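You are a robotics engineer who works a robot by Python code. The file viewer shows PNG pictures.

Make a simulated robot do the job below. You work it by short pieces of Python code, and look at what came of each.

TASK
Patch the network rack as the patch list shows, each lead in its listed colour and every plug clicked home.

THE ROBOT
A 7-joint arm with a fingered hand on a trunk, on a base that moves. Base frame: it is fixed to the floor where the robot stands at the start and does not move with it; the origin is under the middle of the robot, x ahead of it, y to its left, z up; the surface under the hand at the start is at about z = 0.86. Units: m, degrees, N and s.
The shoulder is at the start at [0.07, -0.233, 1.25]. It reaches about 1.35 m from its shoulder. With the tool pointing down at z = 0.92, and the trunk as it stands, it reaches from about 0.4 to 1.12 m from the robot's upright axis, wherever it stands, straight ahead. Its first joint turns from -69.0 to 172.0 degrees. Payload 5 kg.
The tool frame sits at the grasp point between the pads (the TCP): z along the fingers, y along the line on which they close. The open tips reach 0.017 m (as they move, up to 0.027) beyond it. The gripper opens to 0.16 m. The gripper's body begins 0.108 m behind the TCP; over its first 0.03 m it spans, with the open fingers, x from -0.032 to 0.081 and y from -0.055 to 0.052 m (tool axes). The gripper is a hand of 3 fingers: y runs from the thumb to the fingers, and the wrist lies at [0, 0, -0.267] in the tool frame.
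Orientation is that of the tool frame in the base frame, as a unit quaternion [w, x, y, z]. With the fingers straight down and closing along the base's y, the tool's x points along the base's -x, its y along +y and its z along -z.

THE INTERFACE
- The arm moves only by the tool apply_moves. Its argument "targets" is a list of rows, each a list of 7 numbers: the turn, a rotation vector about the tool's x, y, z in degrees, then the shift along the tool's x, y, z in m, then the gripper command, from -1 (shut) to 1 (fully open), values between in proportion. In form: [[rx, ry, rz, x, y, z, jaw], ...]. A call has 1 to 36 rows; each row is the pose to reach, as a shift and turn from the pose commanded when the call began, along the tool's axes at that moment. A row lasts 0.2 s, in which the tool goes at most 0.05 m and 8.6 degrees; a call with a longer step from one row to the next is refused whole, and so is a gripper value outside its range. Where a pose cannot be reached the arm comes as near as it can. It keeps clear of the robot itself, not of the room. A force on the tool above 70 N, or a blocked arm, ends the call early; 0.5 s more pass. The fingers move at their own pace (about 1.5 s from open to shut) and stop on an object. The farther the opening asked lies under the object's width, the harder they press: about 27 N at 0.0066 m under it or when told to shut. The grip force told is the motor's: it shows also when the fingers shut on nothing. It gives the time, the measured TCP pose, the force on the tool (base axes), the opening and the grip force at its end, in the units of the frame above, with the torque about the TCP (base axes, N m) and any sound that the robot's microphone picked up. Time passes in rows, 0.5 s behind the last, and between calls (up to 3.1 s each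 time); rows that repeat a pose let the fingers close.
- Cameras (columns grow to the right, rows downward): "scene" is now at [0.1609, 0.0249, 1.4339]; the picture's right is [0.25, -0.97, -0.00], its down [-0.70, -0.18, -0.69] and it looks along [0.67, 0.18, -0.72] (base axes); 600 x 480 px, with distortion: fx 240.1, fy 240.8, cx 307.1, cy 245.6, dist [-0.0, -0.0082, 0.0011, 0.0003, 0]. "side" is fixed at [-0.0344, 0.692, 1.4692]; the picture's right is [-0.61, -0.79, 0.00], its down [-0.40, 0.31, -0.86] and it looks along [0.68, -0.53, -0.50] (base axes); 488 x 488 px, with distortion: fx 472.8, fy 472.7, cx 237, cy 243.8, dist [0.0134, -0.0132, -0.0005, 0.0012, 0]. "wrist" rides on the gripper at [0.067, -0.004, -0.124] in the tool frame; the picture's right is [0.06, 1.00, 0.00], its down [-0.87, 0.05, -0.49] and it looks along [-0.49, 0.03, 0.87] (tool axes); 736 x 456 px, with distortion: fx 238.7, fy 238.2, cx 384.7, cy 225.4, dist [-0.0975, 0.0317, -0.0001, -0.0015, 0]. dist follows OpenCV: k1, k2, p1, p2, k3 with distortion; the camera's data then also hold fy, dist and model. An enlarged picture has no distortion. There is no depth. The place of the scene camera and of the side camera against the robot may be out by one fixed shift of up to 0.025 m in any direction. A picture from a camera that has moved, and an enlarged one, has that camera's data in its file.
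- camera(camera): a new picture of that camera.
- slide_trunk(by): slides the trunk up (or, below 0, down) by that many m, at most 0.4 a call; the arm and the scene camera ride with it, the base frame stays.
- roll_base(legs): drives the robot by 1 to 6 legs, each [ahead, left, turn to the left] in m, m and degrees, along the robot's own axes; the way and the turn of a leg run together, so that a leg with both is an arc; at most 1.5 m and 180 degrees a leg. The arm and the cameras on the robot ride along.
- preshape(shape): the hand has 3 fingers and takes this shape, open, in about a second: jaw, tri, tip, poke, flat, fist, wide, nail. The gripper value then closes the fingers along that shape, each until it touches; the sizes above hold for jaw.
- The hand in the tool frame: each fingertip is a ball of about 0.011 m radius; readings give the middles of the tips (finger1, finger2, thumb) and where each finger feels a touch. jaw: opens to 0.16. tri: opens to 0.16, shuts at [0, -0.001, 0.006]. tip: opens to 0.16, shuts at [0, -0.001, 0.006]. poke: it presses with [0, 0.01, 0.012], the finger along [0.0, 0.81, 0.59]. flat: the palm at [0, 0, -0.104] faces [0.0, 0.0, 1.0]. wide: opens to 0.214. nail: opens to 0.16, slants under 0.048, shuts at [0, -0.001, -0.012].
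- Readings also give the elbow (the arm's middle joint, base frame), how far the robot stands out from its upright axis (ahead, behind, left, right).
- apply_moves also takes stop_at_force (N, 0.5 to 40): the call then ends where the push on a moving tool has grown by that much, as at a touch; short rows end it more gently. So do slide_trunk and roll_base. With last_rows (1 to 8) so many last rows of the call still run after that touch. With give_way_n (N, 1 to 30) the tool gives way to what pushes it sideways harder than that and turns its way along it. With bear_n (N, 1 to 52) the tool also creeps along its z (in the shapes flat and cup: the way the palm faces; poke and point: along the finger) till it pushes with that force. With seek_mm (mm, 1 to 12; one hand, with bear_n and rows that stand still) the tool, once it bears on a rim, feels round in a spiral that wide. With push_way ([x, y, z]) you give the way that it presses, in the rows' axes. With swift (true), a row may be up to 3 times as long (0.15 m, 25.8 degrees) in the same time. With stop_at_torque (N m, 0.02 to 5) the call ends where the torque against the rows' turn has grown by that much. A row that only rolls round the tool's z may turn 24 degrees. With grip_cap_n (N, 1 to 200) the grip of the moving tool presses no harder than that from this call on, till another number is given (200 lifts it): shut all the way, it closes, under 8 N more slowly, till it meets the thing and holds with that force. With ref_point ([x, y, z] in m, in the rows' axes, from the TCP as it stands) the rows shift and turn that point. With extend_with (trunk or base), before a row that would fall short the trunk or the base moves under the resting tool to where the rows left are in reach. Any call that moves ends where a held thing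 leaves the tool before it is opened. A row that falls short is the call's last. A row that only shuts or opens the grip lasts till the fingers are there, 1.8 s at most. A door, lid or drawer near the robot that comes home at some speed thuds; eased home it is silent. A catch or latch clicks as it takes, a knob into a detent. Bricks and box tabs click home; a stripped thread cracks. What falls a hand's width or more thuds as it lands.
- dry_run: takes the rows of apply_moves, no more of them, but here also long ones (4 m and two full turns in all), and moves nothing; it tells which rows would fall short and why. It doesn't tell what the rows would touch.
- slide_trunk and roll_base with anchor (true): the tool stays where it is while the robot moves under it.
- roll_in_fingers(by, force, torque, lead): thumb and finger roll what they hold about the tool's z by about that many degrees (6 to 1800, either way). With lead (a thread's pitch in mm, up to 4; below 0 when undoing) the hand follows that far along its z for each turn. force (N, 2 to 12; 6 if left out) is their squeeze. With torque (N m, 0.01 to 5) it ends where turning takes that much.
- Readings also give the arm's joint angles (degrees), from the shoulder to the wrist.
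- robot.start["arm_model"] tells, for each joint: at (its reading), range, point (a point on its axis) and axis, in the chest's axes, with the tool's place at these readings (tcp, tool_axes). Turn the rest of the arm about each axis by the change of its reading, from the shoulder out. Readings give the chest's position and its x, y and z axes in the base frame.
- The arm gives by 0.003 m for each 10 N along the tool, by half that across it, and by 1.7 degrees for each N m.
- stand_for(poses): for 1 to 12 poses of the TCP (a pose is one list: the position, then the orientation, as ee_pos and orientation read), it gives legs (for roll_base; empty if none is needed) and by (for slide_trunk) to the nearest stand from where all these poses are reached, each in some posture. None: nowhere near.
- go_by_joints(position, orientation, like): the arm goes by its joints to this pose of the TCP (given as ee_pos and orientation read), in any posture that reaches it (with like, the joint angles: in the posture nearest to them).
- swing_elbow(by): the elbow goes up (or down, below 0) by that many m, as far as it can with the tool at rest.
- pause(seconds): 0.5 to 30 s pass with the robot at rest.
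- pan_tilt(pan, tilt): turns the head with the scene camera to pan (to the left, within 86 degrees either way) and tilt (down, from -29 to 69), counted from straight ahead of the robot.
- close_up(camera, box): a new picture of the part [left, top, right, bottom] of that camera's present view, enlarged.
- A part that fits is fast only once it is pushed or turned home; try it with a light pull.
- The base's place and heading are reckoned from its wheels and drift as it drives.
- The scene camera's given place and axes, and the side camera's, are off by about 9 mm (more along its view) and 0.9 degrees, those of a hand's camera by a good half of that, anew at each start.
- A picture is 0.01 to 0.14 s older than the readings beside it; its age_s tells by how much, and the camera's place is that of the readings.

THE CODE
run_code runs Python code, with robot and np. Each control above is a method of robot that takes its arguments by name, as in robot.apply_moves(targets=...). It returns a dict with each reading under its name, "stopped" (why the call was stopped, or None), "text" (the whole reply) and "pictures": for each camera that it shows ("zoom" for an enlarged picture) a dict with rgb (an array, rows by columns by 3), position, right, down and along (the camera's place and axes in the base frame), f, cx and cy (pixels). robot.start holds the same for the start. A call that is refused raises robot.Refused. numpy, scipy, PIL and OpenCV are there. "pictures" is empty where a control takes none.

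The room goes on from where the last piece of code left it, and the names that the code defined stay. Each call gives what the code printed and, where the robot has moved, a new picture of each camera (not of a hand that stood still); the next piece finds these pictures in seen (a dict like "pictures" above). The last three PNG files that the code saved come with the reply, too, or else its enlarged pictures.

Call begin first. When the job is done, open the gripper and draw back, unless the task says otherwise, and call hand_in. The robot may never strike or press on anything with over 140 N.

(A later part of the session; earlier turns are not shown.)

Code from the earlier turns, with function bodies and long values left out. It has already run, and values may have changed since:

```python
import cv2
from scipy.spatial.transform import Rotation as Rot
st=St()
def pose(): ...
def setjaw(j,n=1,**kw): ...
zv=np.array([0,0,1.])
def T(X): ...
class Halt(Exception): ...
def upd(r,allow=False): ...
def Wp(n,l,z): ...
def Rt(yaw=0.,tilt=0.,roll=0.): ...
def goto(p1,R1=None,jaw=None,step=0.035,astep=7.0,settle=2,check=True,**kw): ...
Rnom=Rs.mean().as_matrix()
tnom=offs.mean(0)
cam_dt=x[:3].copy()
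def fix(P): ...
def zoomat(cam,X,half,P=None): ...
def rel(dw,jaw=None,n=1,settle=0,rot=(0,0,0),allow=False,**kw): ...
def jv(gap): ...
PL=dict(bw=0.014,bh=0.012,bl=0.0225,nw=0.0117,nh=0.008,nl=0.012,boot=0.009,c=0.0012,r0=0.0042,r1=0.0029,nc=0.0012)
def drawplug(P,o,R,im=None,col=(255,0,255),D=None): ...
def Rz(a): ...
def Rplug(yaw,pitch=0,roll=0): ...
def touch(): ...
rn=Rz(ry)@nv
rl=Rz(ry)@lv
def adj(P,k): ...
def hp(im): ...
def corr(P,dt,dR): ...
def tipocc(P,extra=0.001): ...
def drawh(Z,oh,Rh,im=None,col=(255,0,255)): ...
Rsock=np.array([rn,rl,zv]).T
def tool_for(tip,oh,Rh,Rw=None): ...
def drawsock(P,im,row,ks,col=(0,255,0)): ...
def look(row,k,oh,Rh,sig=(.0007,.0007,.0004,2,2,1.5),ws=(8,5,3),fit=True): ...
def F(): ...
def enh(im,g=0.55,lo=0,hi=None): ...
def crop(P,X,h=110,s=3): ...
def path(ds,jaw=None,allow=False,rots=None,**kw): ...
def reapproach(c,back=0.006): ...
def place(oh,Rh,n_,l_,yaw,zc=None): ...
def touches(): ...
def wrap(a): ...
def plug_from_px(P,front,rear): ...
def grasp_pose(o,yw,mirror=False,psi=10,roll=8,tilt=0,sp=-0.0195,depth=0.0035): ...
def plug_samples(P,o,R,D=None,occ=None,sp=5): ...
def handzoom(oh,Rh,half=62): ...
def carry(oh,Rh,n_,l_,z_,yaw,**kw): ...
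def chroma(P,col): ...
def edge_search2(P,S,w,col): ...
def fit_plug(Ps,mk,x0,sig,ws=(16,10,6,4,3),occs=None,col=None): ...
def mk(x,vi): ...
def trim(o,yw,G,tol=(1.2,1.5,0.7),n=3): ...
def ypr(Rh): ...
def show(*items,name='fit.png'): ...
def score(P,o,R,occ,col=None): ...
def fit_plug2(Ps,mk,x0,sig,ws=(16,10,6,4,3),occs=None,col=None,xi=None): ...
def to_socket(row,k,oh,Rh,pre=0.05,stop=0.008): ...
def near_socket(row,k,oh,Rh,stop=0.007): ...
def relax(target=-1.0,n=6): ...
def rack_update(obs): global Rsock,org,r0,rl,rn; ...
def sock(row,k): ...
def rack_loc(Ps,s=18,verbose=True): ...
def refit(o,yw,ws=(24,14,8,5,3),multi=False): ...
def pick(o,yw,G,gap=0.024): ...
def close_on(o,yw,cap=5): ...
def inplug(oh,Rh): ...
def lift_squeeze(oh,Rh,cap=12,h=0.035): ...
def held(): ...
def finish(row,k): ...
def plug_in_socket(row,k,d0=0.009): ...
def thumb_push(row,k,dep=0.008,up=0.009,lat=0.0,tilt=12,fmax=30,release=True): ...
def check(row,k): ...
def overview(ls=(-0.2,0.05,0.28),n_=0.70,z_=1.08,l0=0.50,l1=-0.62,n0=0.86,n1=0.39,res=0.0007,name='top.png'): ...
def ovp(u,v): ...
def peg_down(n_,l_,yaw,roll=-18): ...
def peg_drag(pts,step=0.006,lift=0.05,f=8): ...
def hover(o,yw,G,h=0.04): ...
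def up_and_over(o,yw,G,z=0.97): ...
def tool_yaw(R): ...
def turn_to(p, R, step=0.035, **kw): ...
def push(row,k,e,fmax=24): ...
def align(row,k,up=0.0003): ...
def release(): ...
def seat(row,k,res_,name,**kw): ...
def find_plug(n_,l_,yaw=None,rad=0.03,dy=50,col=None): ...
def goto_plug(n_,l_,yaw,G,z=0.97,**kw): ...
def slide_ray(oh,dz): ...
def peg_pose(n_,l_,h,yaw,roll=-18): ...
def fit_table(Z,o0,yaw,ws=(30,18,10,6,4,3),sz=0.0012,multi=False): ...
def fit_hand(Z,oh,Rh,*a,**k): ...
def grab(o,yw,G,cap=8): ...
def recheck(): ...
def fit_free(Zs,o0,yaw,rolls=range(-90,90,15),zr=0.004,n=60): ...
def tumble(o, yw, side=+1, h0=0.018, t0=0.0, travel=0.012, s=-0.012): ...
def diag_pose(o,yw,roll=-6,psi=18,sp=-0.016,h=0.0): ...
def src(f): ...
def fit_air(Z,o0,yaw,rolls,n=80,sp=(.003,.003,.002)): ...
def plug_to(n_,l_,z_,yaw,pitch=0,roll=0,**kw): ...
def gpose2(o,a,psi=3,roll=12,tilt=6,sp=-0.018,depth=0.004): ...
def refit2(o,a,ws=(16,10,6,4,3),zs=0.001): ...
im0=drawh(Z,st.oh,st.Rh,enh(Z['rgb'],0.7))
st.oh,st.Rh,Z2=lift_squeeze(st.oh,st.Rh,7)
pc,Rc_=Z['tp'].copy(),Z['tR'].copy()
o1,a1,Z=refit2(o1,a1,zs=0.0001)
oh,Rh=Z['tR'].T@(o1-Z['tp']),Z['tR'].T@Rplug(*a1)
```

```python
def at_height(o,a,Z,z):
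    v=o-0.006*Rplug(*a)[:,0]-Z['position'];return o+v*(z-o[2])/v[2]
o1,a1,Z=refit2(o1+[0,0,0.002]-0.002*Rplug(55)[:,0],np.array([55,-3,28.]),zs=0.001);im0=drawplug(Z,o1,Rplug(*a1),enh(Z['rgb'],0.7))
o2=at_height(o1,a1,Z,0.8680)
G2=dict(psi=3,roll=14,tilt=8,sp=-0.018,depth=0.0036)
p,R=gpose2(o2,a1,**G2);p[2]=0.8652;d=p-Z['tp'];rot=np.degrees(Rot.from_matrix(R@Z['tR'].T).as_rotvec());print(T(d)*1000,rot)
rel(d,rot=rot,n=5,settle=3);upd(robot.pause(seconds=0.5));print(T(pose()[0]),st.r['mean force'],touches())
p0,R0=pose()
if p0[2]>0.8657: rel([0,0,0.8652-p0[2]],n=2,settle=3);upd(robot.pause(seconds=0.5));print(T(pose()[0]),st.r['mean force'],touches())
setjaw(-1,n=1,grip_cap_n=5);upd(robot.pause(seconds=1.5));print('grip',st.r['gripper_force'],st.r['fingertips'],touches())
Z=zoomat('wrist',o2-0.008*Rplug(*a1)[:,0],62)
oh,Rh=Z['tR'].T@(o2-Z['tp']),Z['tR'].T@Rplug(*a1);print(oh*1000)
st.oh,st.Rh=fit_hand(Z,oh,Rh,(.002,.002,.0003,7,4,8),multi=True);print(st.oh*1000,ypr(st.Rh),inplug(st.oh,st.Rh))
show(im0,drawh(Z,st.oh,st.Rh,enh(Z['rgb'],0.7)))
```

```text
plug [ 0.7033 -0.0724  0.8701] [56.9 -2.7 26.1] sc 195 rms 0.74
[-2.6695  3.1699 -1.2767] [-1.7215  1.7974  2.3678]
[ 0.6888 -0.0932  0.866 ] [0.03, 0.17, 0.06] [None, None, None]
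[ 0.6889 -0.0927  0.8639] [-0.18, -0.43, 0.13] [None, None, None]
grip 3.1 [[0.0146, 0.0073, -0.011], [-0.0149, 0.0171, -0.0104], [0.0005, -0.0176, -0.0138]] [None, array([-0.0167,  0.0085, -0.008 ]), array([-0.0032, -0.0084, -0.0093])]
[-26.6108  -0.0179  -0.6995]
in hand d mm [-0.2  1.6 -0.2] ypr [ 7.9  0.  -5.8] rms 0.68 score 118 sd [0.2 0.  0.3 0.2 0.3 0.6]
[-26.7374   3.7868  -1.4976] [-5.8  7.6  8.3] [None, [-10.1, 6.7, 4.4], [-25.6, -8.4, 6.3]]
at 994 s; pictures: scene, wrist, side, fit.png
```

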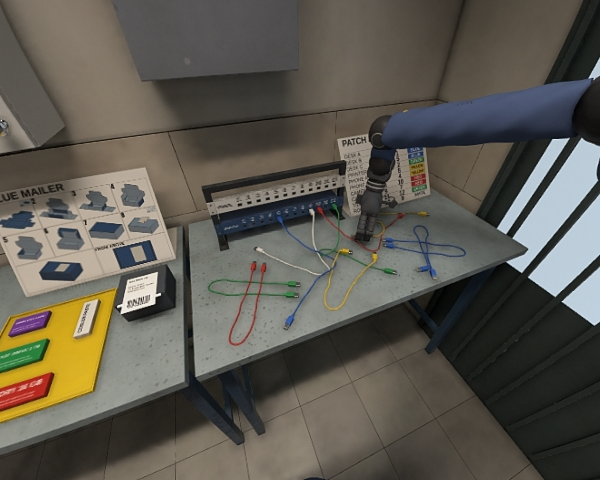

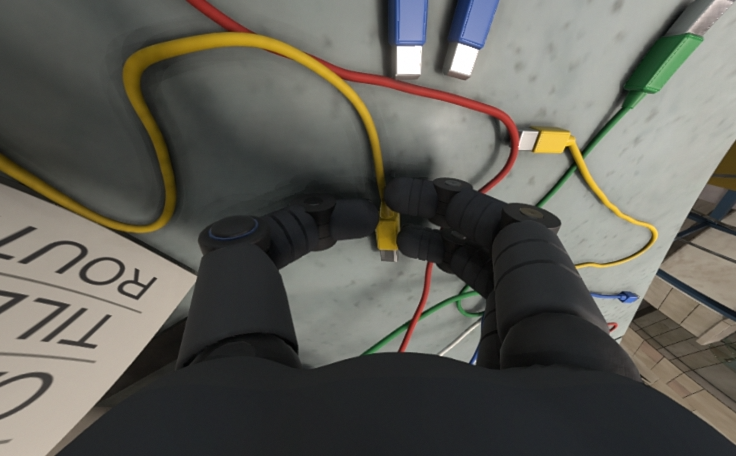

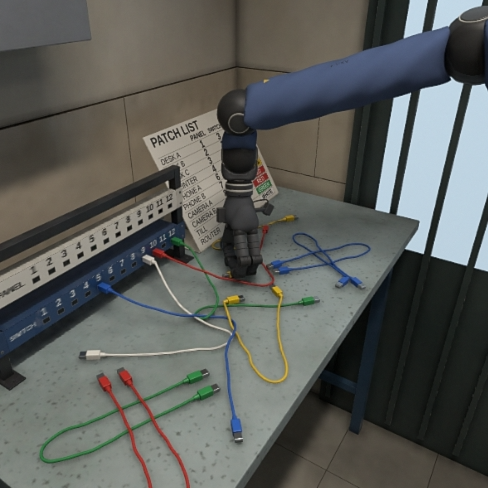

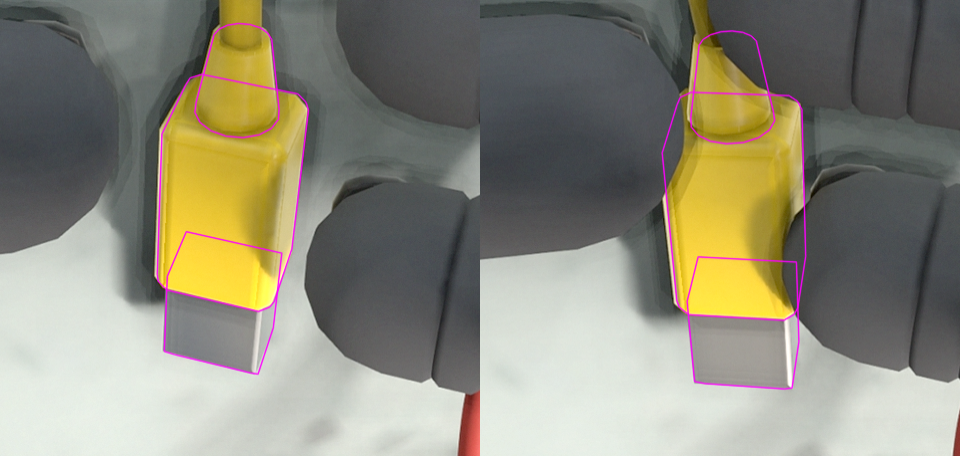

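```python
upd(robot.pause(seconds=1.5));print('grip',st.r['gripper_force'],st.r['fingertips'],touches())
Z=handzoom(st.oh,st.Rh);st.oh,st.Rh=fit_hand(Z,st.oh,st.Rh,(.002,.002,.0003,7,4,6),multi=True);print(st.oh*1000,ypr(st.Rh),inplug(st.oh,st.Rh));im0=drawh(Z,st.oh,st.Rh,enh(Z['rgb'],0.7))
rel([0,0,0.02],n=5,settle=2);upd(robot.pause(seconds=1.0));print('grip',st.r['gripper_force'],st.r['fingertips'],touches())
Z=handzoom(st.oh,st.Rh);st.oh,st.Rh=fit_hand(Z,st.oh,st.Rh,(.002,.002,.0003,7,4,6),multi=True);print(st.oh*1000,ypr(st.Rh),inplug(st.oh,st.Rh))
show(im0,drawh(Z,st.oh,st.Rh,enh(Z['rgb'],0.7)))
```

```text
grip 4.6 [[0.0146, 0.0051, -0.0123], [-0.0153, 0.0163, -0.0119], [0.0, -0.0164, -0.014]] [None, array([-0.0164,  0.0083, -0.0077]), array([-0.0024, -0.0077, -0.0087])]
in hand d mm [ 0.2 -0.1  0. ] ypr [-1.3 -3.3 -2.4] rms 0.46 score 103 sd [0.2 0.1 0.3 0.2 0.3 0.6]
[-26.3154   3.2856  -0.4235] [-5.  10.6  5.5] [None, [-10.5, 6.6, 4.8], [-26.0, -7.9, 4.7]]
grip 3.1 [[0.0147, 0.0059, -0.0118], [-0.0152, 0.0151, -0.0115], [-0.0003, -0.0156, -0.0135]] [None, array([-0.0205,  0.0081, -0.0013]), array([-0.0035, -0.0087, -0.0048])]
in hand d mm [ 0.9 -1.   0.2] ypr [ 0.8 -4.4  7.5] rms 0.56 score 92 sd [0.2 0.1 0.3 0.2 0.4 0.8]
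[-24.9195   2.9147   1.0344] [-3.9 15.6 12.8] [None, [-4.2, 5.9, -0.1], [-23.5, -8.5, 2.2]]
at 998 s; pictures: scene, wrist, side, fit.png
```

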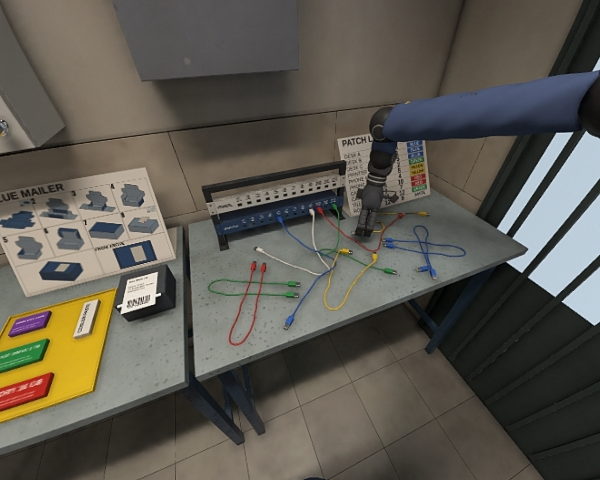

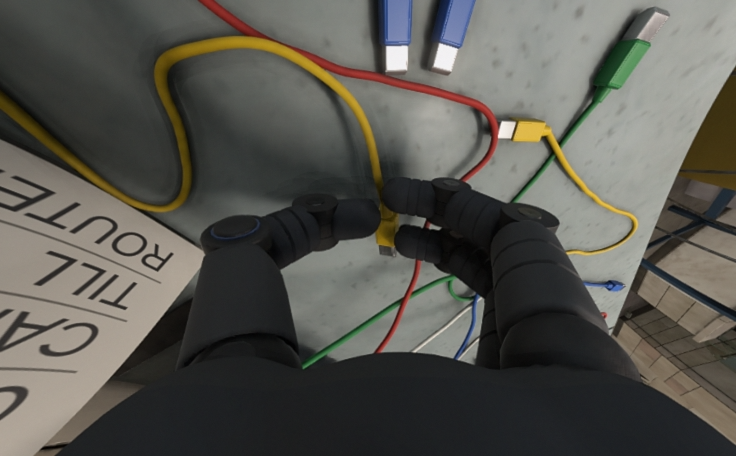

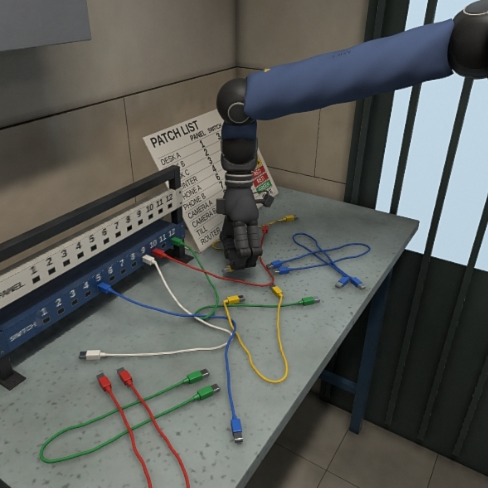

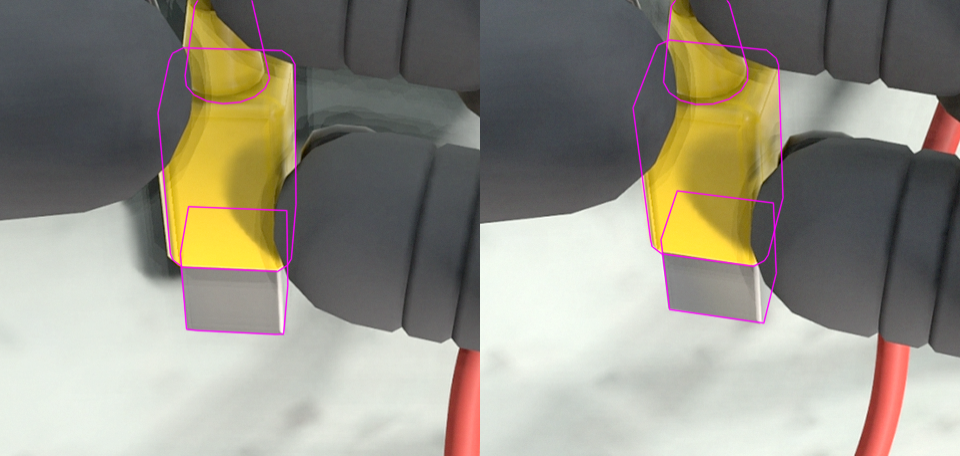

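```python
for i in range(3):
    upd(robot.pause(seconds=1.0));print('grip',st.r['gripper_force'],st.r['fingertips'],touches())
setjaw(-1,n=2,grip_cap_n=8)
for i in range(3):
    upd(robot.pause(seconds=1.0));print('grip',st.r['gripper_force'],st.r['fingertips'],touches())
Z=handzoom(st.oh,st.Rh);st.oh,st.Rh=fit_hand(Z,st.oh,st.Rh,(.002,.002,.0006,7,6,6),multi=True);print(st.oh*1000,ypr(st.Rh),inplug(st.oh,st.Rh))
show(enh(Z['rgb'],0.7),drawh(Z,st.oh,st.Rh,enh(Z['rgb'],0.7)))
```

```text
grip 3.7 [[0.0147, 0.0059, -0.0118], [-0.0152, 0.0151, -0.0115], [-0.0003, -0.0156, -0.0135]] [None, array([-0.0211,  0.0078, -0.0019]), array([-0.0032, -0.0088, -0.0043])]
grip 2.7 [[0.0147, 0.0059, -0.0118], [-0.0152, 0.0151, -0.0115], [-0.0003, -0.0156, -0.0135]] [None, array([-0.0204,  0.0078, -0.0025]), array([-0.0033, -0.0092, -0.0037])]
grip 2.9 [[0.0147, 0.0059, -0.0118], [-0.0152, 0.0151, -0.0115], [-0.0003, -0.0156, -0.0135]] [None, array([-0.0201,  0.0079, -0.0016]), array([-0.0038, -0.0094, -0.0039])]
grip 3.9 [[0.0147, 0.0059, -0.0118], [-0.0152, 0.0151, -0.0115], [-0.0001, -0.0165, -0.0132]] [None, array([-0.021 ,  0.0075, -0.0018]), array([-0.0034, -0.0092, -0.0029])]
grip 3.3 [[0.0147, 0.0059, -0.0118], [-0.0152, 0.0151, -0.0115], [-0.0001, -0.0165, -0.0132]] [None, array([-0.0216,  0.0078, -0.0014]), array([-0.0024, -0.0089, -0.0037])]
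grip 3.6 [[0.0147, 0.0059, -0.0118], [-0.0152, 0.0151, -0.0115], [-0.0001, -0.0165, -0.0132]] [None, array([-0.0208,  0.0081, -0.0016]), array([-0.0038, -0.0082, -0.0025])]
in hand d mm [-0.5  0.1  1. ] ypr [ 0.1 -2.4  4.6] rms 0.60 score 90 sd [0.3 0.  0.5 0.2 0.4 0.9]
[-25.0826   3.3809   2.6408] [-2.5 18.3 17.5] [None, [-4.6, 6.0, 1.1], [-23.2, -8.5, 1.3]]
at 1005 s; pictures: scene, wrist, side, fit.png
```

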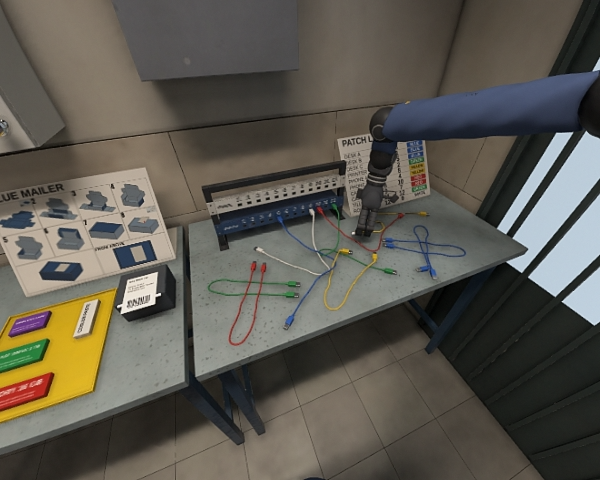

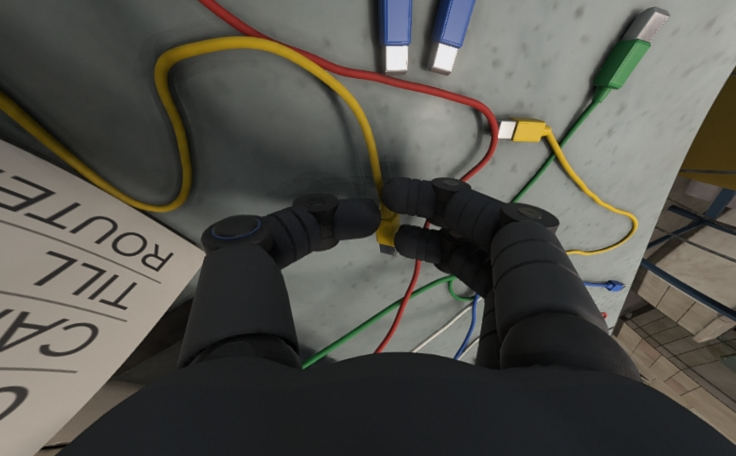

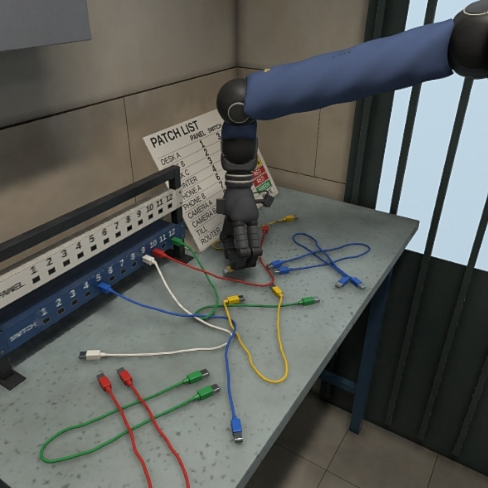

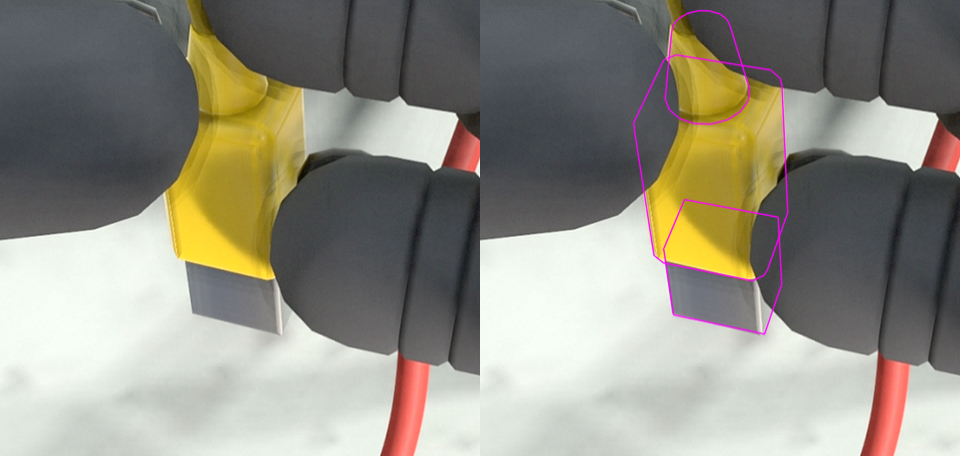

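```python
def settle_z(zt,tol=0.0004,n=4):
    for i in range(n):
        z=pose()[0][2]
        if z-zt<tol: break
        rel([0,0,-min(z-zt,0.0007) if z-zt<0.0015 else -(z-zt-0.0008)],n=2,settle=3)
    upd(robot.pause(seconds=0.5));return pose()[0][2]
p,R=pose();oc=T(p+R@st.oh);print(oc)
plug_to(oc[0],oc[1],0.874,55,-2,22,step=0.008,astep=4,settle=3,stop_at_force=2)
rel([0,0,-0.006],n=6,stop_at_force=1.2);p,R=pose();o1=p+R@st.oh;print(T(o1),touches())
setjaw(jv(0.022),n=2);upd(robot.pause(seconds=0.8));rel([0,0,0.004],n=2,settle=2)
G2=dict(psi=4,roll=12,tilt=7,sp=-0.017,depth=0.0036)
o1[2]=0.870;a1=np.array([55,-3,26.])
for i in range(2):
    upd(robot.pause(seconds=0.5));o1,a1,Z=refit2(o1,a1,zs=0.001);o2=at_height(o1,a1,Z,0.8680)
    p,R=gpose2(o2,a1,**G2);p[2]=0.8695;d=p-Z['tp'];rot=np.degrees(Rot.from_matrix(R@Z['tR'].T).as_rotvec());print(T(d)*1000,rot)
    if np.linalg.norm(d)>0.012: raise Halt('jump')
    rel(d,rot=rot,n=5,settle=3)
im0=drawplug(Z,o1,Rplug(*a1),enh(Z['rgb'],0.7))
print(settle_z(0.8666))
setjaw(-1,n=1,grip_cap_n=5);upd(robot.pause(seconds=2));print('grip',st.r['gripper_force'],st.r['fingertips'],touches())
Z=zoomat('wrist',o2-0.008*Rplug(*a1)[:,0],62)
oh,Rh=Z['tR'].T@(o2-Z['tp']),Z['tR'].T@Rplug(*a1);print(oh*1000)
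st.oh,st.Rh=fit_hand(Z,oh,Rh,(.002,.002,.0003,7,4,8),multi=True);print(st.oh*1000,ypr(st.Rh),inplug(st.oh,st.Rh))
show(im0,drawh(Z,st.oh,st.Rh,enh(Z['rgb'],0.7)))
```

```text
[ 0.6988 -0.0698  0.885 ]
STOPPED: stopped in row 6: the force on the tool changed by as much as was asked; the commanded pose now lies on the row's line, as far along as the tool got
[ 0.6992 -0.0689  0.8711] [None, array([-0.0213,  0.0073, -0.0026]), array([-0.0026, -0.0089, -0.0032])]
plug [ 0.6973 -0.0683  0.8699] [57.4 -1.6 25.8] sc 184 rms 0.76
[0.2123 2.8894 0.38  ] [-4.414  10.43   13.4701]
plug [ 0.6975 -0.0692  0.8701] [58.8 -3.5 25.8] sc 193 rms 0.79
[-0.5342 -0.3915 -0.0703] [-1.353   0.4232  1.3607]
0.8669
grip 4.9 [[0.0144, 0.0119, -0.0122], [-0.0141, 0.0141, -0.0102], [-0.0002, -0.0149, -0.0122]] [array([ 0.0084,  0.0048, -0.0021]), array([-0.0109,  0.006 , -0.0034]), array([-0.0011, -0.0063, -0.0052])]
[-23.002   -0.2969   0.6002]
in hand d mm [ 0.4  0.7 -0.2] ypr [-1.   0.7 -0.8] rms 0.77 score 110 sd [0.2 0.  0.3 0.1 0.3 0.7]
[-22.669   -0.0342   0.2596] [ 5.1  6.8 11.4] [[-31.3, 2.5, -2.3], [-12.5, 5.6, 1.0], [-21.7, -7.0, 4.0]]
at 1024 s; pictures: scene, wrist, side, fit.png
```

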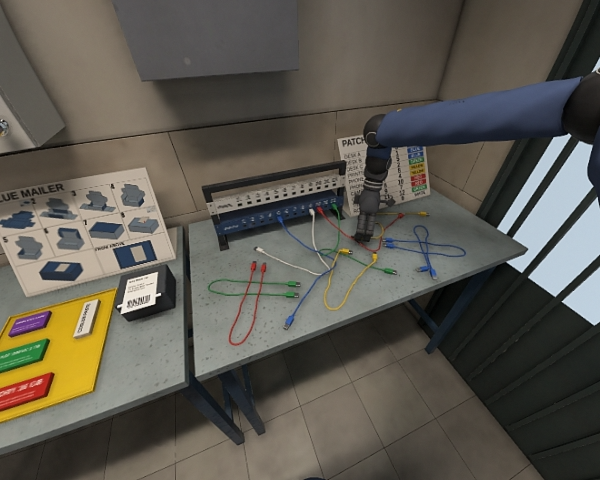

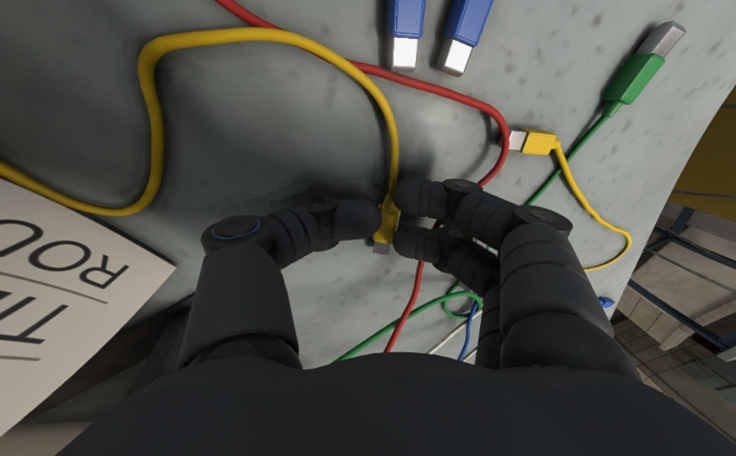

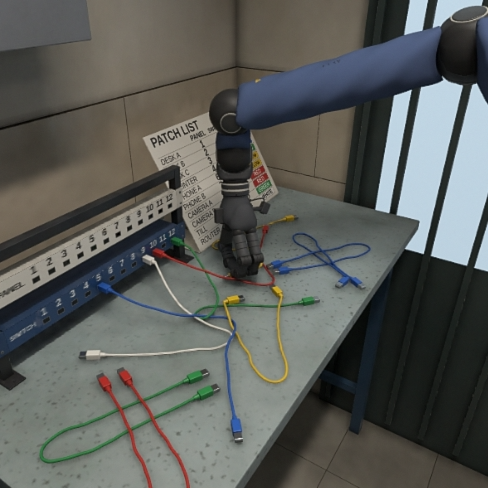

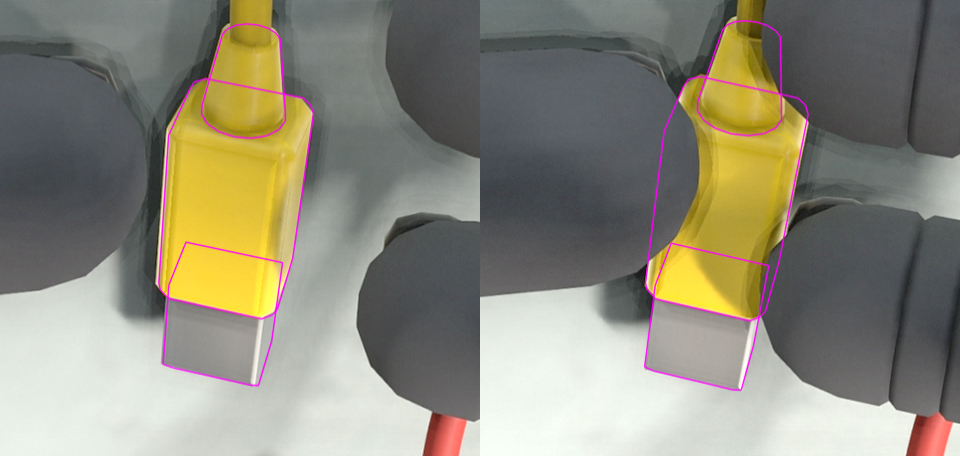

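```python
st.oh,st.Rh,Z2=lift_squeeze(st.oh,st.Rh,7,h=0.025);im0=drawh(Z2,st.oh,st.Rh,enh(Z2['rgb'],0.7))
plug_to(0.69,-0.04,0.945,58,0,8,step=0.012,astep=4,settle=1);held()
plug_to(0.70,0.075,0.955,45,0,0,step=0.012,astep=4,settle=2);held();print(touches())
im1=recheck();show(im0,im1)
```

```text
grip 6.6 [[0.0155, 0.0092, -0.0129], [-0.0141, 0.0141, -0.0102], [-0.0002, -0.0149, -0.0122]] [None, array([-0.0104,  0.0074, -0.0019]), array([-0.0066, -0.0069, -0.0018])]
in hand d mm [0.1 0.8 0.4] ypr [-0.7  3.8 -2.6] rms 0.53 score 107 sd [0.3 0.1 0.5 0.2 0.4 0.6]
oh [-22.7   0.2  -0.5] psi,tilt,roll [5.6 3.3 8.4] contacts on plug [None, [-13.0, 6.1, -0.3], [-15.5, -8.4, 1.4]]
[None, array([-0.01  ,  0.0071, -0.0017]), array([-0.0075, -0.0076, -0.0026])]
in hand d mm [0.2 0.  0.2] ypr [-0.   2.9 -0.4] rms 0.45 score 114 sd [0.2 0.1 0.3 0.1 0.3 0.5]
oh [-22.7   0.1  -1.1] psi,tilt,roll [5.6 0.5 7.8] 7.1 [None, [-13.1, 6.3, -0.7], [-14.8, -8.2, 1.5]]
at 1033 s; pictures: scene, wrist, side, fit.png
```

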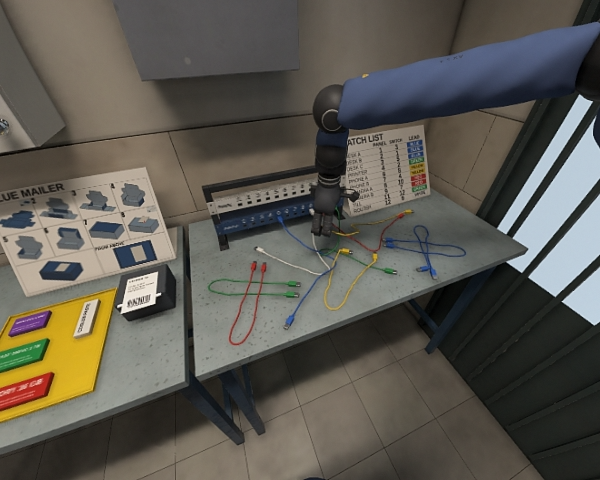

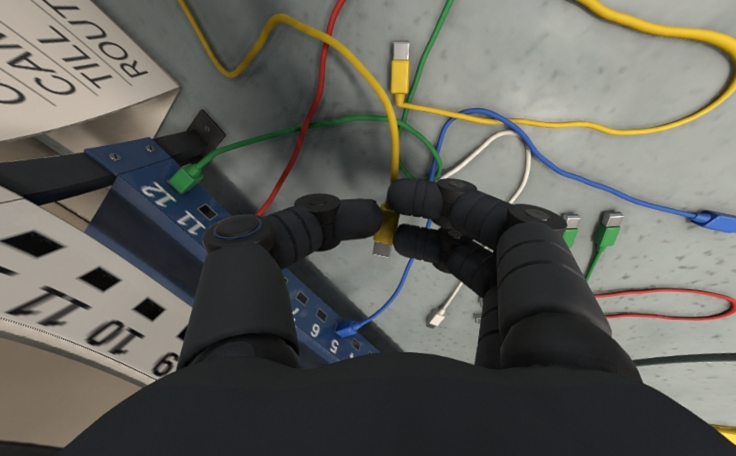

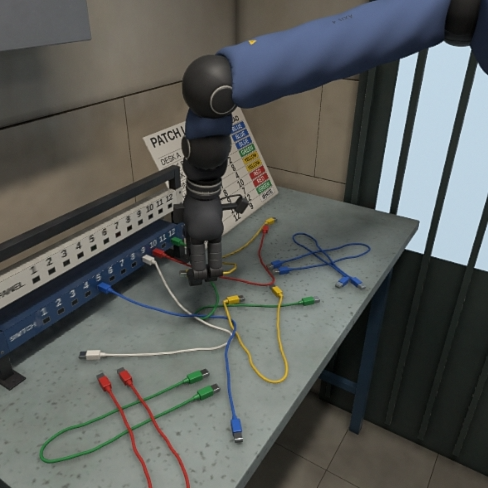

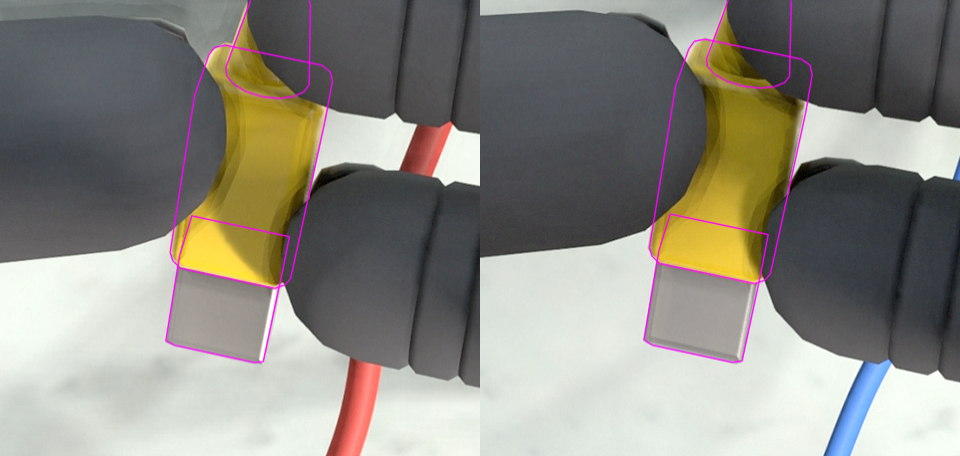

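```python
c=T(sock('S',8));print(c)
plug_to(0.735,c[1],0.950,20,3,0,step=0.01,astep=4,settle=1);held()
plug_to(0.765,c[1],0.942,0,3,0,step=0.01,astep=4,settle=2);held();print(touches())
im1=recheck()
S=zoomat('side',Wp(0.78,0.05,0.96),80);show(im1,cv2.resize(S['rgb'],(736,736))[140:596])
```

```text
[0.8369 0.0765 0.9298]
[None, array([-0.0097,  0.0076, -0.002 ]), array([-0.0071, -0.007 , -0.0011])]
in hand d mm [ 0.4 -0.3  0.4] ypr [-0.1  3.8 -0.1] rms 0.43 score 102 sd [0.2 0.1 0.3 0.2 0.4 0.6]
oh [-22.4  -0.4  -1.9] psi,tilt,roll [ 5.7 -3.2  7.3] 6.8 [None, [-13.0, 6.4, -0.4], [-14.8, -8.5, 1.1]]
at 1038 s; pictures: scene, wrist, side, fit.png
```

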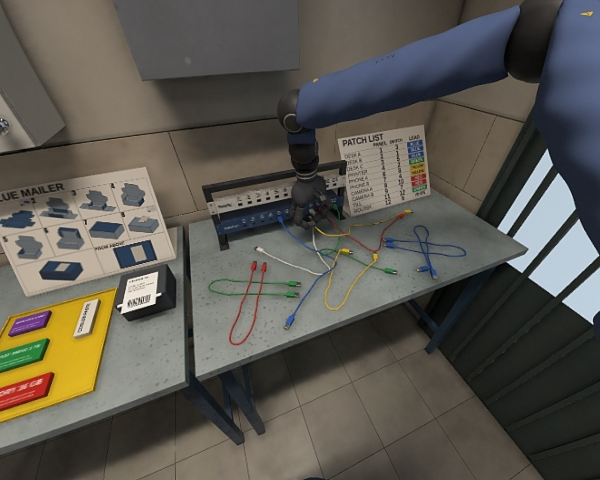

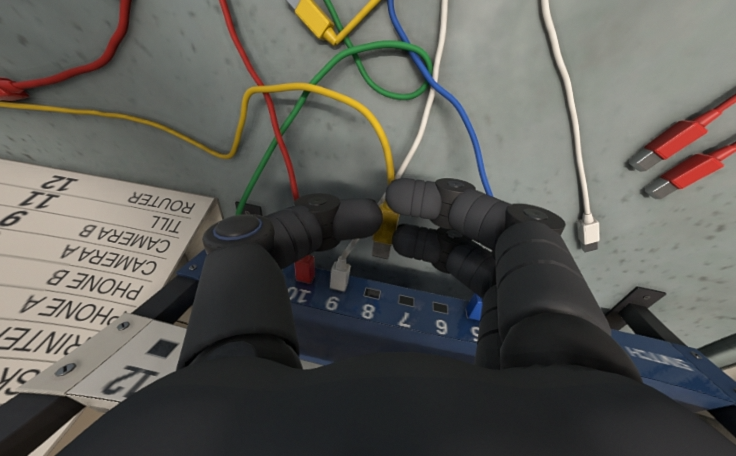

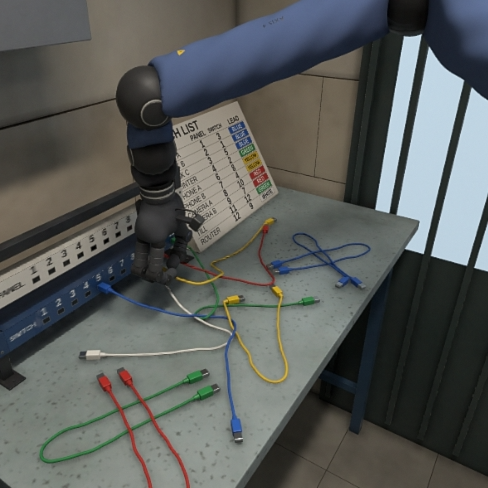

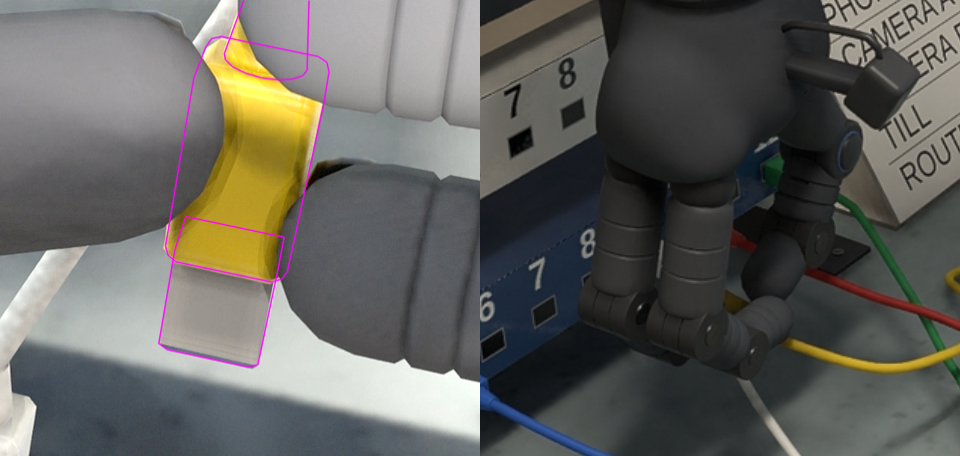

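```python
setjaw(-1,n=2,grip_cap_n=10);upd(robot.pause(seconds=1.5));print(st.r['gripper_force'],st.r['fingertips'],touches())
im0=recheck()
plug_to(0.795,c[1],0.940,0,8,0,step=0.008,astep=4,settle=2,stop_at_force=3);held()
im1=recheck();upd(robot.pause(seconds=3));im2=recheck();show(im0,im1,im2)
```

```text
10.1 [[0.0151, 0.0067, -0.014], [-0.0148, 0.0144, -0.0092], [0.0011, -0.0139, -0.0125]] [None, array([-0.0109,  0.0071, -0.0016]), array([-0.0072, -0.0075, -0.0011])]
in hand d mm [0.  0.5 0.3] ypr [ 0.6  0.1 -0.3] rms 0.47 score 99 sd [0.2 0.1 0.4 0.2 0.4 0.9]
oh [-22.4   0.3  -1.6] psi,tilt,roll [ 5.1 -3.3  7. ] 9.8 [None, [-12.8, 5.1, 0.3], [-14.7, -8.9, 2.1]]
in hand d mm [-0.1 -0.4 -0. ] ypr [-1.  -2.   2.3] rms 0.45 score 107 sd [0.2 0.1 0.4 0.2 0.4 0.6]
oh [-22.4  -0.3  -1. ] psi,tilt,roll [ 6.  -1.6  9.4] 10.1 [None, [-13.4, 6.0, -1.4], [-14.7, -8.4, 0.9]]
in hand d mm [ 0.  0. -0.] ypr [-0.1 -0.1  0.1] rms 0.44 score 106 sd [0.2 0.1 0.4 0.2 0.4 0.6]
oh [-22.4  -0.3  -1. ] psi,tilt,roll [ 6.1 -1.5  9.6] 10.1 [None, [-12.6, 5.5, -1.1], [-14.3, -7.6, 2.0]]
at 1047 s; pictures: scene, wrist, side, fit.png
```

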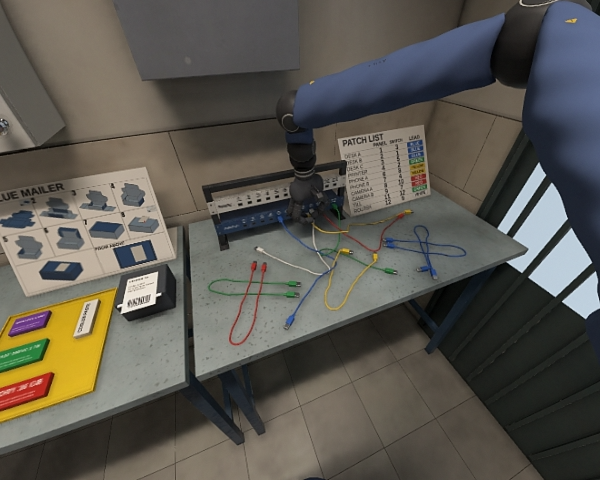

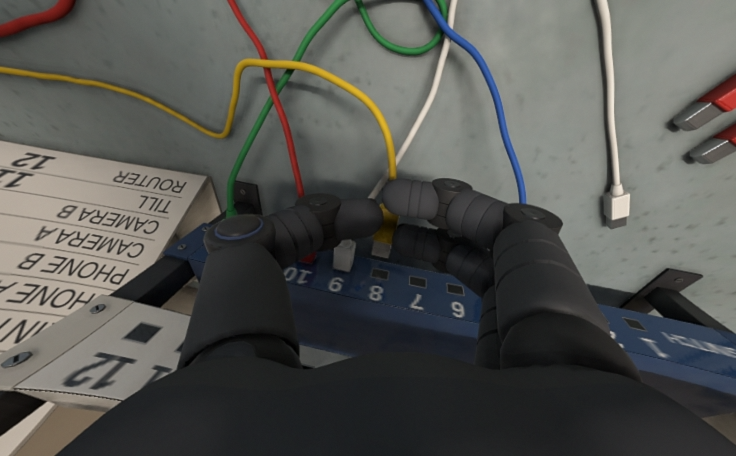

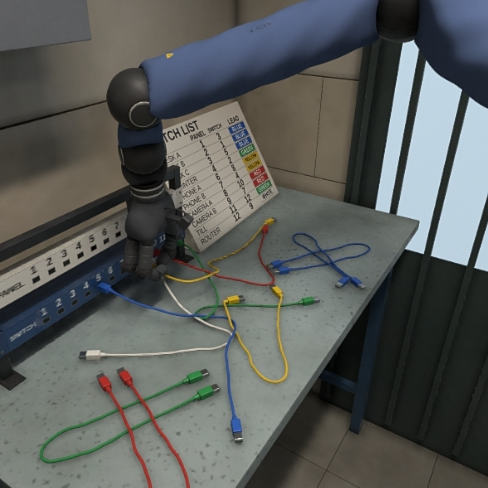

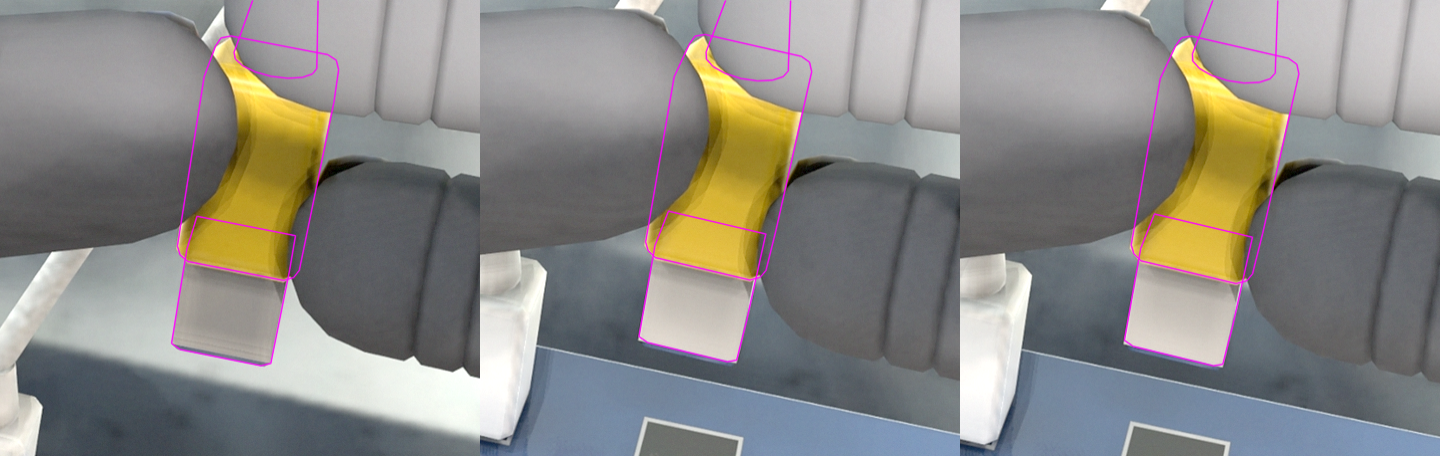

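```python
def Rh_from(psi,tilt,roll): return Rt(psi,tilt,roll).T@Rplug(0)
st.Rh=Rh_from(5.6,-3.3,7.5);st.oh=slide_ray(np.array([-0.0224,-0.0001,-0.0017]),0.0008);print(ypr(st.Rh),st.oh)
def pit(p): return Rsock@Rot.from_euler('y',-p,degrees=True).as_matrix()
def touch_cal(row,k,pitch=0,up=0.010,lat=0.0):
    c=sock(row,k)+zv*up+rl*lat
    p1,R1=tool_for(c-rn*0.012,st.oh,st.Rh,pit(pitch));goto(p1,R1,step=0.008,settle=1,stop_at_force=3)
    p1,R1=tool_for(c-rn*0.004,st.oh,st.Rh,pit(pitch));goto(p1,R1,step=0.004,settle=3,stop_at_force=2);upd(robot.pause(seconds=0.8));f0=F();log=[]
    for i in range(16):
        rel(rn*0.0005,n=1,settle=4);f=F()-f0;p,R=pose();log.append('%.1f:%.1f'%(rn@(p+R@(st.oh+st.Rh[:,0]*PL['nl'])-c)*1000,f[0]))
        if f[0]<-1.0: break
    print(' '.join(log),f)
    _,_,e,a,im=look(row,k,st.oh,st.Rh,fit=False);st.im1=enh(im[:,:736],0.7)
    p,R=pose();rel(-rn*0.004,n=3,settle=2)
    v=R@(st.oh+st.Rh[:,0]*PL['nl']-(tnom+Rnom@cam_dt));lead=0.0028*abs(np.sin(np.radians(pitch)))
    dn=(-f[0]*0.0001-lead)-e[0];d=v*dn/(v@rn);print('tip correction (n,l,z) mm',(Rsock.T@d*1000).round(2))
    return R.T@d
dd=touch_cal('S',8,7.5);show(st.im1)
```

```text
[ 5.6 -3.3  7.5] [-0.0229 -0.0001 -0.0009]
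-1.9:-0.1 -1.7:0.1 0.9:-0.4 1.3:-0.1 1.3:-0.3 0.2:-2.3 [-2.3 -0.1  0.6]
rack n=2 dt [-0.5  0.8  0.7] rms 0.03 | tip-socket (in,left,up) mm [ 0.18  1.54 11.41] ypr [-0.1  7.5  0.1]
tip correction (n,l,z) mm [-0.32  0.01  0.36]
at 1060 s; pictures: scene, wrist, side, fit.png
```

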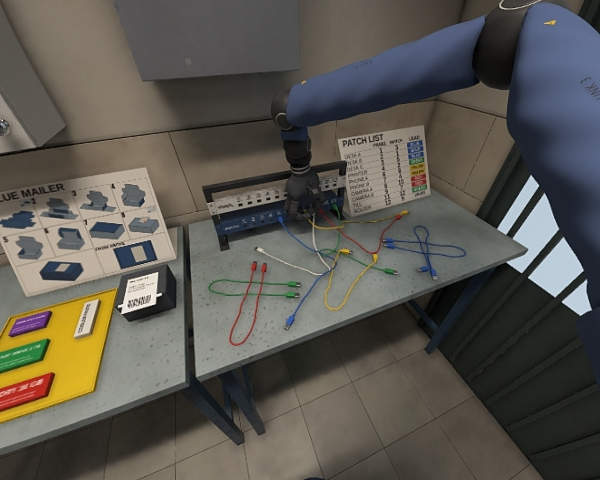

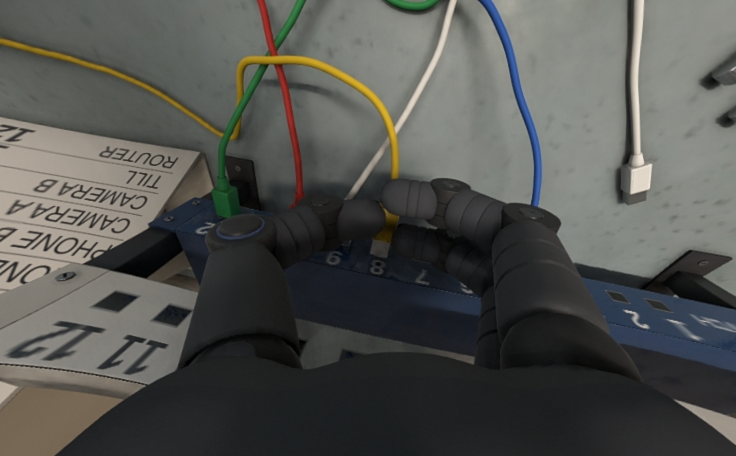

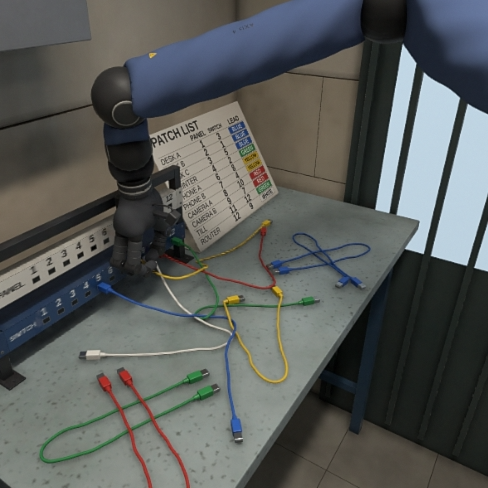

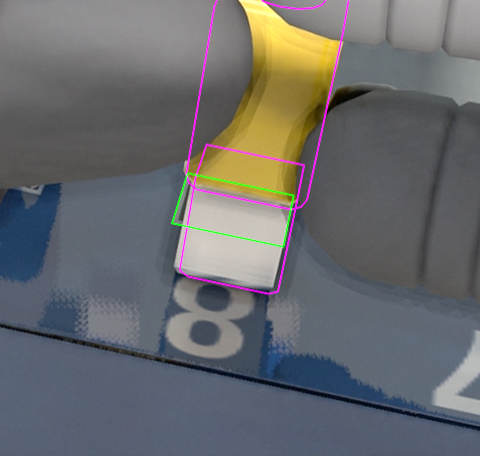

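```python
def fine(row,k,pitch=0,up=0.0003,fit=True):
    p1,R1=tool_for(sock(row,k)-rn*0.007,st.oh,st.Rh,pit(pitch));goto(p1,R1,step=0.006,settle=3,stop_at_force=3);upd(robot.pause(seconds=0.6))
    st.oh,st.Rh,e,a,im=look(row,k,st.oh,st.Rh,sig=(.0004,.0004,.0001,1.5,1,0.5),ws=(7,5,3,3),fit=fit);st.im1=enh(im[:,:736],0.7)
    for d in(-0.0035,-0.0018,-0.0012,-0.001):
        rel(Rsock@((np.array([d,0,up])-e)*[1,.85,.85]),n=3,settle=3,stop_at_force=3);upd(robot.pause(seconds=0.5))
        _,_,e,a,im=look(row,k,st.oh,st.Rh,fit=False)
        if d>-0.003 and abs(e[1])<0.0006 and abs(e[2]-up)<0.0006: break
        if e[0]>0: break
    st.im2=enh(im[:,:736],0.7);show(st.im1,st.im2);st.a=a;return e
def push(row,k,e,fmax=24,pitch=0):
    p0=pose()[0];log=[];snapped=False;f=np.zeros(3);hard=False;d=e[0]*1000
    sf=(st.Rh.T@(np.array(st.r['fingertips'][1])-st.oh))[0];dmax=13-(sf*1000+9.5)-1.2;rise=0.026*np.sin(np.radians(pitch));risen=0
    for i in range(30):
        kw={}
        if log and d>5 and not hard: hard=True;kw=dict(grip_cap_n=25)
        want=rise*np.clip((d+1.3-1.5)/4.5,0,1);dz=want-risen if abs(want)>abs(risen) else 0;risen+=dz
        r=rel(Rsock@[0.0013,np.clip(f[1]*0.00008,-.0003,.0003),dz+np.clip(f[2]*0.0001,-.0003,.0003)],n=2,settle=2,**kw);f=F();d=(e[0]+rn@(pose()[0]-p0))*1000
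        log.append('%.1f:%s'%(d,f.tolist()))
        if 'snap' in r['text']: snapped=True;break
        if f[0]<-5 and d<5.0: print(' '.join(log));return 'jam'
        if f[0]<-fmax or d>dmax: break
        if sum(t is not None for t in touches())<2: break
    print(' '.join(log));print('snapped',snapped,'dmax %.1f'%dmax,inplug(st.oh,st.Rh),st.r['gripper_force']);return 'snap' if snapped else 'part'
st.oh=st.oh+dd*0.7
e=fine('S',8,6.5)
```

```text
rack n=5 dt [-0.7 -0.3  0.7] rms 0.04 | in hand d mm [ 0.4 -0.7  0. ] ypr [-0.7  0.9  0.4] rms 0.80 score 50 sd [0.1 0.1 0.1 0.3 0.5 0.5]
tip-socket (in,left,up) mm [-8.42 -1.95  1.59] ypr [-0.8  7.4  0.6]
rack n=5 dt [-0.8 -0.1  0.5] rms 0.03 | tip-socket (in,left,up) mm [-3.39 -0.38 -0.55] ypr [-0.8  7.5  0.7]
rack n=5 dt [-0.3  0.3  0.2] rms 0.05 | tip-socket (in,left,up) mm [-2.32  0.81  1.38] ypr [-0.8  7.5  0.6]
rack n=3 dt [-0.9  0.1  0.5] rms 0.03 | tip-socket (in,left,up) mm [-1.04 -0.36  1.02] ypr [-0.8  7.4  0.7]
rack n=4 dt [-0.1  0.  -0.6] rms 0.04 | tip-socket (in,left,up) mm [-1.76 -0.97  0.39] ypr [-0.7  7.3  0.7]
at 1070 s; pictures: scene, wrist, side, fit.png
```

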